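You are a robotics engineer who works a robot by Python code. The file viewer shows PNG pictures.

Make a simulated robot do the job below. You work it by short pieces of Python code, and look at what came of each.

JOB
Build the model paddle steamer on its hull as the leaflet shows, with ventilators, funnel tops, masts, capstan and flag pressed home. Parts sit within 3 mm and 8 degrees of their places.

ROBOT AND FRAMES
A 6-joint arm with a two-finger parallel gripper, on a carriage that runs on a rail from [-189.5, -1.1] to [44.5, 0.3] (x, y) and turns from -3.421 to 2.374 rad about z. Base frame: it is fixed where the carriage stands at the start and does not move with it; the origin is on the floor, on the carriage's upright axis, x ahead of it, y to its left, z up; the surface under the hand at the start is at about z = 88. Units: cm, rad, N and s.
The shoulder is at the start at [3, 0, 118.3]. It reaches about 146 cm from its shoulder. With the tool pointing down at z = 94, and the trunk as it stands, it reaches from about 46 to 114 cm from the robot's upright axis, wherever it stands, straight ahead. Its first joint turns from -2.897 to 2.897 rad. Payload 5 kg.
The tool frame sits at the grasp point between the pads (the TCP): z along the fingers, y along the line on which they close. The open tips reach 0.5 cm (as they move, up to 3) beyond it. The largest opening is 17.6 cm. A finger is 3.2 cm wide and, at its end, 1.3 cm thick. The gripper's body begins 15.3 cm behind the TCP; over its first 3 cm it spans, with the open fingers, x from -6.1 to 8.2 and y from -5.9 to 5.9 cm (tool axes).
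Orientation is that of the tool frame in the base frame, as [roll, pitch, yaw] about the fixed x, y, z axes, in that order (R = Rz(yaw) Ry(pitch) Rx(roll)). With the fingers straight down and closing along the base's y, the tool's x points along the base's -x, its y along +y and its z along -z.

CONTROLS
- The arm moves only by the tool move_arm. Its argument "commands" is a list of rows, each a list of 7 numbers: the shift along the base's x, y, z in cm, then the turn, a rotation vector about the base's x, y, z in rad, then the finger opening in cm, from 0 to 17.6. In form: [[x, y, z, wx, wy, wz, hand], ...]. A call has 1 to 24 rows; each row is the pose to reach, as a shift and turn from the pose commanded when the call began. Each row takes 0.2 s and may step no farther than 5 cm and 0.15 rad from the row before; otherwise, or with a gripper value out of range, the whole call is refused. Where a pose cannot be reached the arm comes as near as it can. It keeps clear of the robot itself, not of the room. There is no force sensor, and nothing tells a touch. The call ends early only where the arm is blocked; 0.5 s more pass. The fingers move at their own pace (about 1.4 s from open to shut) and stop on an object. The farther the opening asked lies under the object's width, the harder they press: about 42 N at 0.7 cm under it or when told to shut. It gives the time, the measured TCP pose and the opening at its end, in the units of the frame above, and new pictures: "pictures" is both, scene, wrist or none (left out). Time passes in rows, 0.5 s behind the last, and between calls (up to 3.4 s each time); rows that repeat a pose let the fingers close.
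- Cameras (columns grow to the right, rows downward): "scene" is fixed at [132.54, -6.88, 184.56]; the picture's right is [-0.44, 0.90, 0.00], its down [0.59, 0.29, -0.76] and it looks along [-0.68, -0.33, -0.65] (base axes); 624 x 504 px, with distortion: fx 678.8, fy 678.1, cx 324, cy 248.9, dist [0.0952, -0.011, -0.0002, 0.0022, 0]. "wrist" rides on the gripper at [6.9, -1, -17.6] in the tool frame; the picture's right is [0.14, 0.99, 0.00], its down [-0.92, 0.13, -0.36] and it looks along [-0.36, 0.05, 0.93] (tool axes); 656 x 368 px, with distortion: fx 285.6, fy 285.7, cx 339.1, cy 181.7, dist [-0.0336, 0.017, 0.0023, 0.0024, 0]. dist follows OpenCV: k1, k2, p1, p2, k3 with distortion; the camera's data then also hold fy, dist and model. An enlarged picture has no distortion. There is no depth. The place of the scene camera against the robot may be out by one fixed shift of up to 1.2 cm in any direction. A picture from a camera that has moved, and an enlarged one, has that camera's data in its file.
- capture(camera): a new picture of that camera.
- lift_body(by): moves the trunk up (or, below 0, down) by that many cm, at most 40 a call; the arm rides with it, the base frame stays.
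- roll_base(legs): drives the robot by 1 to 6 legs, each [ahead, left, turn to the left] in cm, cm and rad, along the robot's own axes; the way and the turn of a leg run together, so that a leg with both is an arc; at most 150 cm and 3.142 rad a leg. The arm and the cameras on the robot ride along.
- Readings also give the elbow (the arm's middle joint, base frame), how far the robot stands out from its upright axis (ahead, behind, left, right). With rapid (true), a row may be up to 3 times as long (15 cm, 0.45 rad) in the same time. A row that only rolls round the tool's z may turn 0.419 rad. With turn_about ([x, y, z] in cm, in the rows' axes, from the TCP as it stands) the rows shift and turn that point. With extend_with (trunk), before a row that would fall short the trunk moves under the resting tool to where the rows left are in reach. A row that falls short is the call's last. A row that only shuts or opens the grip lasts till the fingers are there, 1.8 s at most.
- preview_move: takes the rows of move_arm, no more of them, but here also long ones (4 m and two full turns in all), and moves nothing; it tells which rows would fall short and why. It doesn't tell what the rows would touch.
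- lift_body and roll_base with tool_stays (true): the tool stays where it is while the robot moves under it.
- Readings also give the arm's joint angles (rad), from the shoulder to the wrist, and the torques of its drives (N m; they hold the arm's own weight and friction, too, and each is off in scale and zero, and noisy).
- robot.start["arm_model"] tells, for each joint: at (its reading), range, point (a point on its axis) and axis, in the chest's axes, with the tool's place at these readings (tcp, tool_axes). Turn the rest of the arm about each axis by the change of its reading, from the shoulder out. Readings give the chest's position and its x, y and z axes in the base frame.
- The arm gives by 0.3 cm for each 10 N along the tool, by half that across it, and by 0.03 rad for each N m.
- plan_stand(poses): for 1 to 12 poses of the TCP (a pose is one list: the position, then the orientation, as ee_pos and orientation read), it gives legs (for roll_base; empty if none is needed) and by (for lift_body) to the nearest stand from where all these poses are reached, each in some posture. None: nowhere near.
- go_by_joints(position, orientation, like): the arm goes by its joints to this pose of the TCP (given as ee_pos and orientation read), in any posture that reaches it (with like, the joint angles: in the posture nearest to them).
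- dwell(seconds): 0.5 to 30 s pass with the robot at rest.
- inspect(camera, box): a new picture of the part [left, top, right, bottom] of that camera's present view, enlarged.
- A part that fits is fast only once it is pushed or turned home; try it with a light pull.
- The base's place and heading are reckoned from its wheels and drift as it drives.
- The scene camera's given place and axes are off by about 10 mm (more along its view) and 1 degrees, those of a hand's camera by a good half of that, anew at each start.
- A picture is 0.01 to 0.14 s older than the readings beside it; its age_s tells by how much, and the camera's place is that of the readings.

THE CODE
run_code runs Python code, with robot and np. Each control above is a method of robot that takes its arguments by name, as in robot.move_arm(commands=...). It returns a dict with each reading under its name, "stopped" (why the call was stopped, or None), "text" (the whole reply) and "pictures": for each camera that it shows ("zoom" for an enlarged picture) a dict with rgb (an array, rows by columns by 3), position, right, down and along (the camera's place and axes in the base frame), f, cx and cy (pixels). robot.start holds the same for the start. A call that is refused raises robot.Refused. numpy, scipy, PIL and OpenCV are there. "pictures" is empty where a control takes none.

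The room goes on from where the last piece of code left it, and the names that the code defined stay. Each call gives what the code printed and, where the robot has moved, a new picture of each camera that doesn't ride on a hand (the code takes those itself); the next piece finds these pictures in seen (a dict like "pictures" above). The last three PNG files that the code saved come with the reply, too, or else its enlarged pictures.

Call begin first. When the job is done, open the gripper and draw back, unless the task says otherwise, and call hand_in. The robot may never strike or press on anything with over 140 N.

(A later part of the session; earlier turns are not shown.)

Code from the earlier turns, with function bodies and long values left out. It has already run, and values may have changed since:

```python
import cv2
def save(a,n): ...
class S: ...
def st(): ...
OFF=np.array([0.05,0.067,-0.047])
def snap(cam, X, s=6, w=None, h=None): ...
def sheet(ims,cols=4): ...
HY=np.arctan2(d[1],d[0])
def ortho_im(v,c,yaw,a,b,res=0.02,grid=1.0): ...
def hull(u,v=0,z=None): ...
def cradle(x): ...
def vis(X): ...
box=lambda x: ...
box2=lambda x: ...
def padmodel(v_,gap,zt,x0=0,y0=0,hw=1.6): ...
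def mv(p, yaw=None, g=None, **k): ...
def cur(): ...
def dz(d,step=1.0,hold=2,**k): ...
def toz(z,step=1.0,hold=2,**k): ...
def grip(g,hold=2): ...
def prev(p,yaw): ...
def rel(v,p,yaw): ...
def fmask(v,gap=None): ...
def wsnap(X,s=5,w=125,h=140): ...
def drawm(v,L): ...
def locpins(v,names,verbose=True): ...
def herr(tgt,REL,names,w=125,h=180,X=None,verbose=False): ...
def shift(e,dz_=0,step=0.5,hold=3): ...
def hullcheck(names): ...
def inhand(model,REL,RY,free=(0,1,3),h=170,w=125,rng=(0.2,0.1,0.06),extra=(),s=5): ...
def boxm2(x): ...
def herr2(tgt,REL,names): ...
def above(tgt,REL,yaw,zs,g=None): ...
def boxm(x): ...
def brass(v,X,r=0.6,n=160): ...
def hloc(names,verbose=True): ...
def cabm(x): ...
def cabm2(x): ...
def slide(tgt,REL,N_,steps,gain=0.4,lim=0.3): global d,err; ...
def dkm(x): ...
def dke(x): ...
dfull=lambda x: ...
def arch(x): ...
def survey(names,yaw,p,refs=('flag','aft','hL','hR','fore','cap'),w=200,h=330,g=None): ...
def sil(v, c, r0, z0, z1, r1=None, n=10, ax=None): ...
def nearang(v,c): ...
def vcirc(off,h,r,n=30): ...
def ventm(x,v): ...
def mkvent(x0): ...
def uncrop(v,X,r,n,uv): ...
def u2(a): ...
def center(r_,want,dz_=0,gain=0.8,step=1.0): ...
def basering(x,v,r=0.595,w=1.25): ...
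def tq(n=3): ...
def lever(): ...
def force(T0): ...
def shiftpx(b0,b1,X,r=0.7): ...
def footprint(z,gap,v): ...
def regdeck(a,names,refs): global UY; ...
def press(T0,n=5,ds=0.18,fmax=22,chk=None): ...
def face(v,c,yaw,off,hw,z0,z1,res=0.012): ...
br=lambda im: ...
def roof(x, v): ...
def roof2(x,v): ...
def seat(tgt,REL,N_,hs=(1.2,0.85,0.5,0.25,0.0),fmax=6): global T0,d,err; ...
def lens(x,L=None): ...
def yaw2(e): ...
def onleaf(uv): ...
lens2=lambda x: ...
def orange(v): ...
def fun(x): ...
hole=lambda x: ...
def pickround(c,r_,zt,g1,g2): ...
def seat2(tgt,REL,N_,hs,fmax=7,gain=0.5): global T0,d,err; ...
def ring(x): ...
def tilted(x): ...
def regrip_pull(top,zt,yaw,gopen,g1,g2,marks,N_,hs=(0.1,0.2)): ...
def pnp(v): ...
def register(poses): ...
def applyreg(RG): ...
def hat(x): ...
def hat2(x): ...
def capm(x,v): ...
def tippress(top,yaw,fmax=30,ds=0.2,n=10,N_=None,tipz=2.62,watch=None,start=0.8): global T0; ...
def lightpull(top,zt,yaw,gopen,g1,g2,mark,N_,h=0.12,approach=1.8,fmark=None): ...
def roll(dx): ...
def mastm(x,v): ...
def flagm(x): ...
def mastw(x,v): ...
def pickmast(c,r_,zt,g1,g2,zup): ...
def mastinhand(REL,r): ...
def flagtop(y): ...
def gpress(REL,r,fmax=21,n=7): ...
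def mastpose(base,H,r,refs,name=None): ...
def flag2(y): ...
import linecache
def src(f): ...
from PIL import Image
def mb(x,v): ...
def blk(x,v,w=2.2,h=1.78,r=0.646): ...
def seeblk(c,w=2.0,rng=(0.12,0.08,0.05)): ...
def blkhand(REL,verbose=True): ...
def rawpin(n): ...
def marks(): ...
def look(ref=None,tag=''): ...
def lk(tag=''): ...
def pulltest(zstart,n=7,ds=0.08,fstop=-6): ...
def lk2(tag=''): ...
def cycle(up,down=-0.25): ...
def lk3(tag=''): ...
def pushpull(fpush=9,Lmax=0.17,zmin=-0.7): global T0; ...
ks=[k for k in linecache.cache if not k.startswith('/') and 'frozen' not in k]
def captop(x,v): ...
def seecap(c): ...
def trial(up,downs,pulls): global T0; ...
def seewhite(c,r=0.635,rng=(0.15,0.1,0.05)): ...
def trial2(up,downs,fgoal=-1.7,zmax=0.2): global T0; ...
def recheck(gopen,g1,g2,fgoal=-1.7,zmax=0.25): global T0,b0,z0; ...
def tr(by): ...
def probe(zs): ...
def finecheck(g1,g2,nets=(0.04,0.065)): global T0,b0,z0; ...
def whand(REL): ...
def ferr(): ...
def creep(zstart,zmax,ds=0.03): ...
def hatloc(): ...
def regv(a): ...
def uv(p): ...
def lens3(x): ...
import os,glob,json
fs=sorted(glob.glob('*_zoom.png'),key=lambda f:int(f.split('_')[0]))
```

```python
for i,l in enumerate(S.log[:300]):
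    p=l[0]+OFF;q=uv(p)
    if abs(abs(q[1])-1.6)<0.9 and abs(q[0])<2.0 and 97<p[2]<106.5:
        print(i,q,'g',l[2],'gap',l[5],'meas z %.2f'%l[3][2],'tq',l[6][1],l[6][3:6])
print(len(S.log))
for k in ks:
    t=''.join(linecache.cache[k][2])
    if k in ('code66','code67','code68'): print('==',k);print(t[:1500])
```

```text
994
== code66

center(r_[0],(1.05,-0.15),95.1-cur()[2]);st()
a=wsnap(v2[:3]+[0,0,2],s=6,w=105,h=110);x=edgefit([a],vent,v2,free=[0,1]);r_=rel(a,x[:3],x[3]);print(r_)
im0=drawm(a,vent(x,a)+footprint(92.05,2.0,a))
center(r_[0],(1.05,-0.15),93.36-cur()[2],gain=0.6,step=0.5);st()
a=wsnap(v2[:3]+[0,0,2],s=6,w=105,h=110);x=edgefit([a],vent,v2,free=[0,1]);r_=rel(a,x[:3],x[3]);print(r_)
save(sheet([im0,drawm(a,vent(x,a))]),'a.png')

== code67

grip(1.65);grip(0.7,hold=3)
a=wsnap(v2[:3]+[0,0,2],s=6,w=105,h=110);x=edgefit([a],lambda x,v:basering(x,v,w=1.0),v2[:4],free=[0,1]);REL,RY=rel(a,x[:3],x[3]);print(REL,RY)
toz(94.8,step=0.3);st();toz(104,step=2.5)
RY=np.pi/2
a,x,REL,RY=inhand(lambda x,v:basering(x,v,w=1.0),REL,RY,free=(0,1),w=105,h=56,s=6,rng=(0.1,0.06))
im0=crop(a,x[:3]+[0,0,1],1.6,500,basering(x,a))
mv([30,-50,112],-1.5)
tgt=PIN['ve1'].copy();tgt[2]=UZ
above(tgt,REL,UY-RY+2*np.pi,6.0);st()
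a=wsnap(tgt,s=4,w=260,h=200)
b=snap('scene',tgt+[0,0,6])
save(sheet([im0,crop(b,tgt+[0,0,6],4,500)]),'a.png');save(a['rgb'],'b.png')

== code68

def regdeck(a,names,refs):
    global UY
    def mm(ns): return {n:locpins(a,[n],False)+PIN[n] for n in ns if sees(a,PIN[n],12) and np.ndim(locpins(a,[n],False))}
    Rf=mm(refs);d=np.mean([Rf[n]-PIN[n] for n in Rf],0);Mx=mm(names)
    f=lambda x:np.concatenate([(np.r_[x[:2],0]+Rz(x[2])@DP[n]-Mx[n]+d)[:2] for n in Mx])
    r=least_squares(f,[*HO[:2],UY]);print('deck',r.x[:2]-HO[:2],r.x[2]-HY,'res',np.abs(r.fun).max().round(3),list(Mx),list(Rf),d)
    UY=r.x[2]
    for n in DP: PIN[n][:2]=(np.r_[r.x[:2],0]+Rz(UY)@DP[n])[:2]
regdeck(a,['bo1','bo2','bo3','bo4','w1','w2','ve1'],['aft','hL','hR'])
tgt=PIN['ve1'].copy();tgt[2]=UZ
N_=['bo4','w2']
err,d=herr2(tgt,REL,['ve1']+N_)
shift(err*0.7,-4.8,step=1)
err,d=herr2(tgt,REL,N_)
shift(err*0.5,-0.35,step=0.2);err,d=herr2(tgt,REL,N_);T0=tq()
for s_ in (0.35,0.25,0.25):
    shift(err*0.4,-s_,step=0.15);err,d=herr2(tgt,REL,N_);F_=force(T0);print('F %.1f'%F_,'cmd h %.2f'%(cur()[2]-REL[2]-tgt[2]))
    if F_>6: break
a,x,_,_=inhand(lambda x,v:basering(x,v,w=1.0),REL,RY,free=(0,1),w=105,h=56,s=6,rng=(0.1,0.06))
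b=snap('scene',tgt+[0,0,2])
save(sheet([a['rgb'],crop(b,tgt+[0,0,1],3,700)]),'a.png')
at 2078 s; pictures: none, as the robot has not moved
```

```python
for i,l in enumerate(S.log[:300]):
    p=l[0]+OFF;q=uv(p)
    if 100.5<p[2]<103.2 and l[2] in (0.7,2.3) and abs(q[1])<6:
        print(i,q,'g',l[2],'gap',l[5],'meas z %.2f'%l[3][2],'tq',l[6][1],l[6][3:6])
```

```text
51 [  0.02   5.07 101.  ] g 2.3 gap 2.31 meas z 100.98 tq -72.21 [-16.77, 0.19, 0.85]
68 [  0.02  -5.17 101.  ] g 2.3 gap 2.32 meas z 101.03 tq -66.31 [-14.93, 0.19, 0.55]
172 [  0.21   2.56 102.19] g 2.3 gap 2.28 meas z 102.20 tq -70.14 [-14.76, 0.32, 0.39]
189 [  0.18  -2.7  103.14] g 0.7 gap 1.48 meas z 103.13 tq -66.43 [-15.6, 0.31, 0.72]
190 [  0.18  -2.7  102.79] g 0.7 gap 1.48 meas z 102.76 tq -66.24 [-15.6, -0.02, 0.66]
191 [  0.17  -2.7  102.54] g 0.7 gap 1.48 meas z 102.48 tq -65.48 [-15.35, 0.42, 0.82]
192 [  0.15  -2.67 102.29] g 0.7 gap 1.48 meas z 102.31 tq -67.01 [-15.97, 0.23, 0.63]
193 [  0.15  -2.67 102.11] g 0.7 gap 1.48 meas z 102.30 tq -63.84 [-15.03, 0.11, 0.55]
194 [  0.15  -2.67 101.93] g 0.7 gap 1.48 meas z 102.30 tq -61.64 [-14.15, -0.11, -0.35]
195 [  0.15  -2.67 101.75] g 0.7 gap 1.48 meas z 102.30 tq -55.73 [-13.92, -0.3, -0.61]
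196 [  0.15  -2.67 101.57] g 0.7 gap 1.48 meas z 102.29 tq -53.88 [-10.4, 0.07, -0.27]
197 [  0.15  -2.67 101.39] g 0.7 gap 1.48 meas z 102.29 tq -51.07 [-12.73, -0.14, -0.97]
198 [  0.15  -2.67 102.24] g 0.7 gap 1.48 meas z 102.31 tq -66.85 [-14.37, 0.12, 0.45]
199 [  0.15  -2.67 102.49] g 0.7 gap 1.48 meas z 102.44 tq -67.35 [-15.2, 0.07, 0.64]
200 [  0.15  -2.67 102.19] g 0.7 gap 1.48 meas z 102.33 tq -65.72 [-15.21, 0.23, 0.45]
201 [  0.15  -2.67 102.19] g 2.3 gap 2.3 meas z 102.15 tq -67.75 [-15.49, 0.1, 0.15]
262 [ -8.49  -1.92 100.97] g 2.3 gap 2.28 meas z 101.01 tq -73.72 [-17.29, 0.06, 0.43]
at 2078 s; pictures: none, as the robot has not moved
```

```python
mv([50,-15,128],HY,17.0,hold=4);st()
r=robot.capture(camera='scene');now=r['pictures']['scene']['rgb'];s0=robot.start['pictures']['scene']['rgb']
save(sheet([cv2.resize(i,None,fx=1.5,fy=1.5,interpolation=cv2.INTER_CUBIC) for i in (s0,now)],2),'a.png')
b=snap('scene',hull(0,0,98),s=5,w=170,h=240);save(b['rgb'],'b.png')
```

```text
cmd [ 49.95  -15.067 128.047] yaw -2.993 err [ 0.21  -0.003  0.063] rot [-0.001 -0.     0.001] gap 17.0 tq [-2.93, -31.24, 3.08, -20.56, 0.04, 0.49, 0.38] q [0.314, 0.042, 0.0, 2.1, 0.0, 0.998, 2.681] chest [0.22, 0.0, 118.29]
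at 2080 s; pictures: scene, a.png, b.png
```

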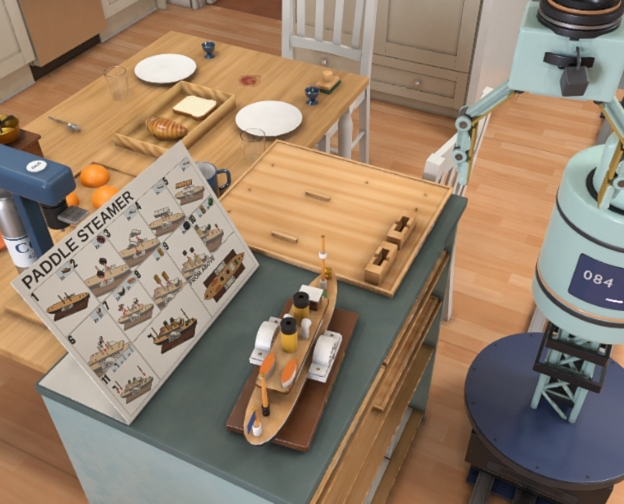

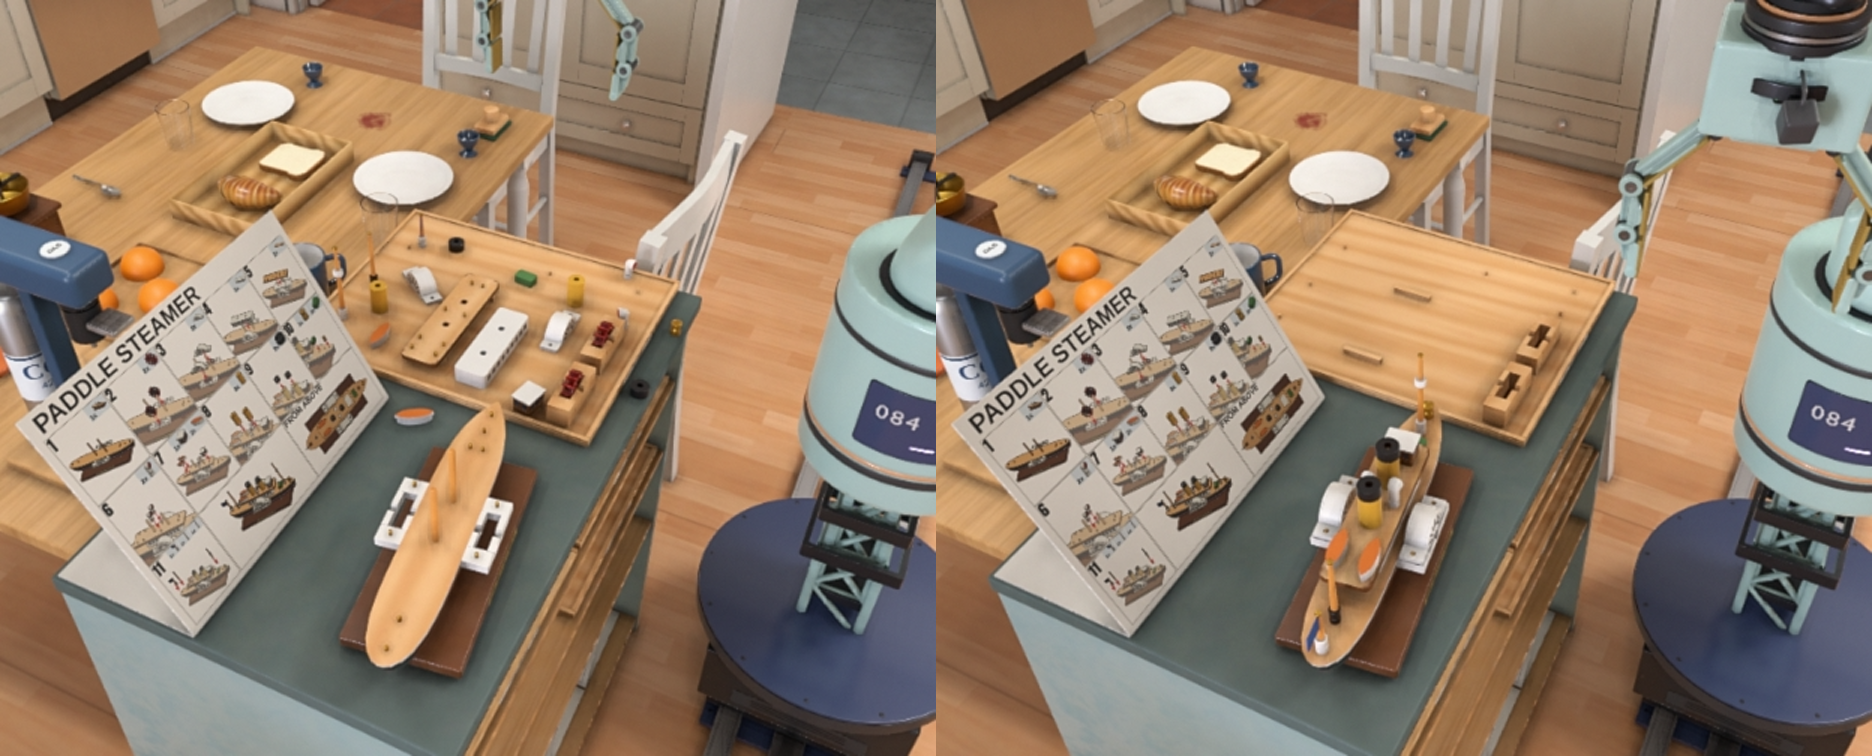

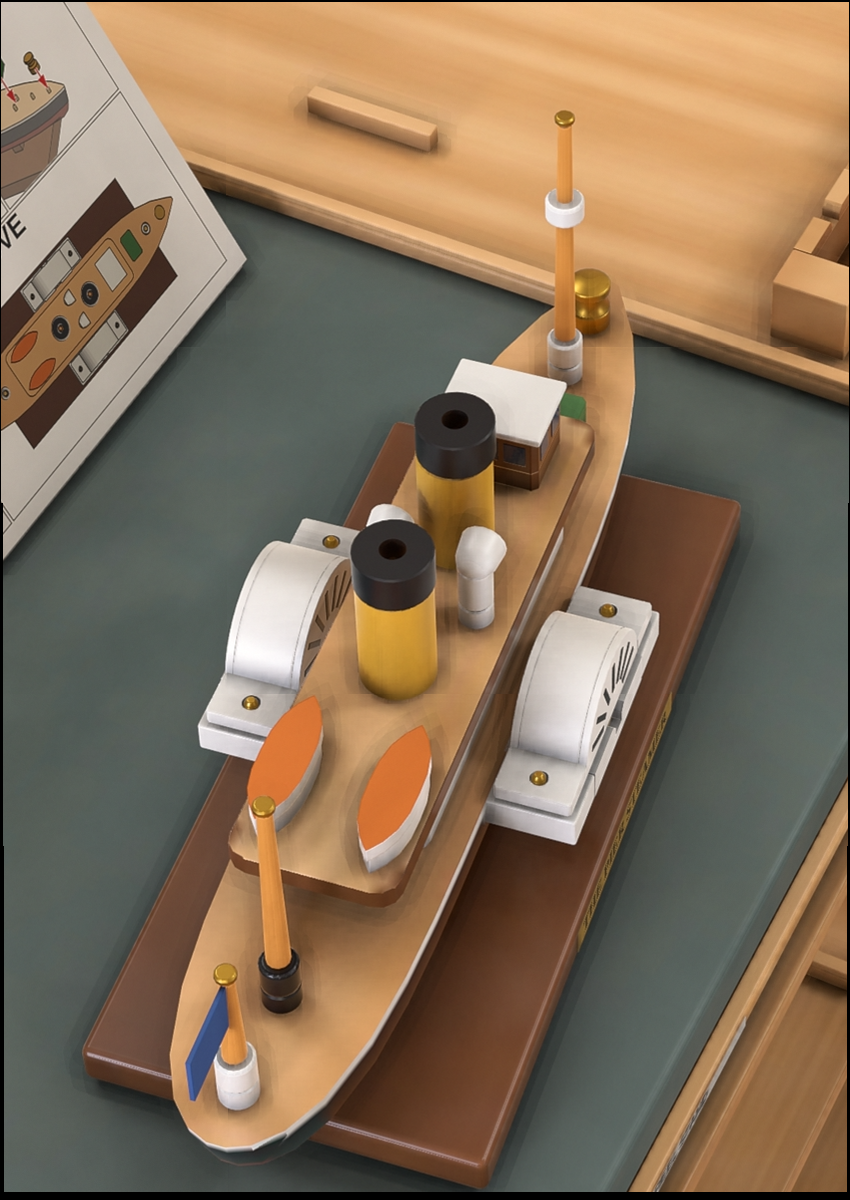

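Request:
hand_in()

```text
Handed in.
```

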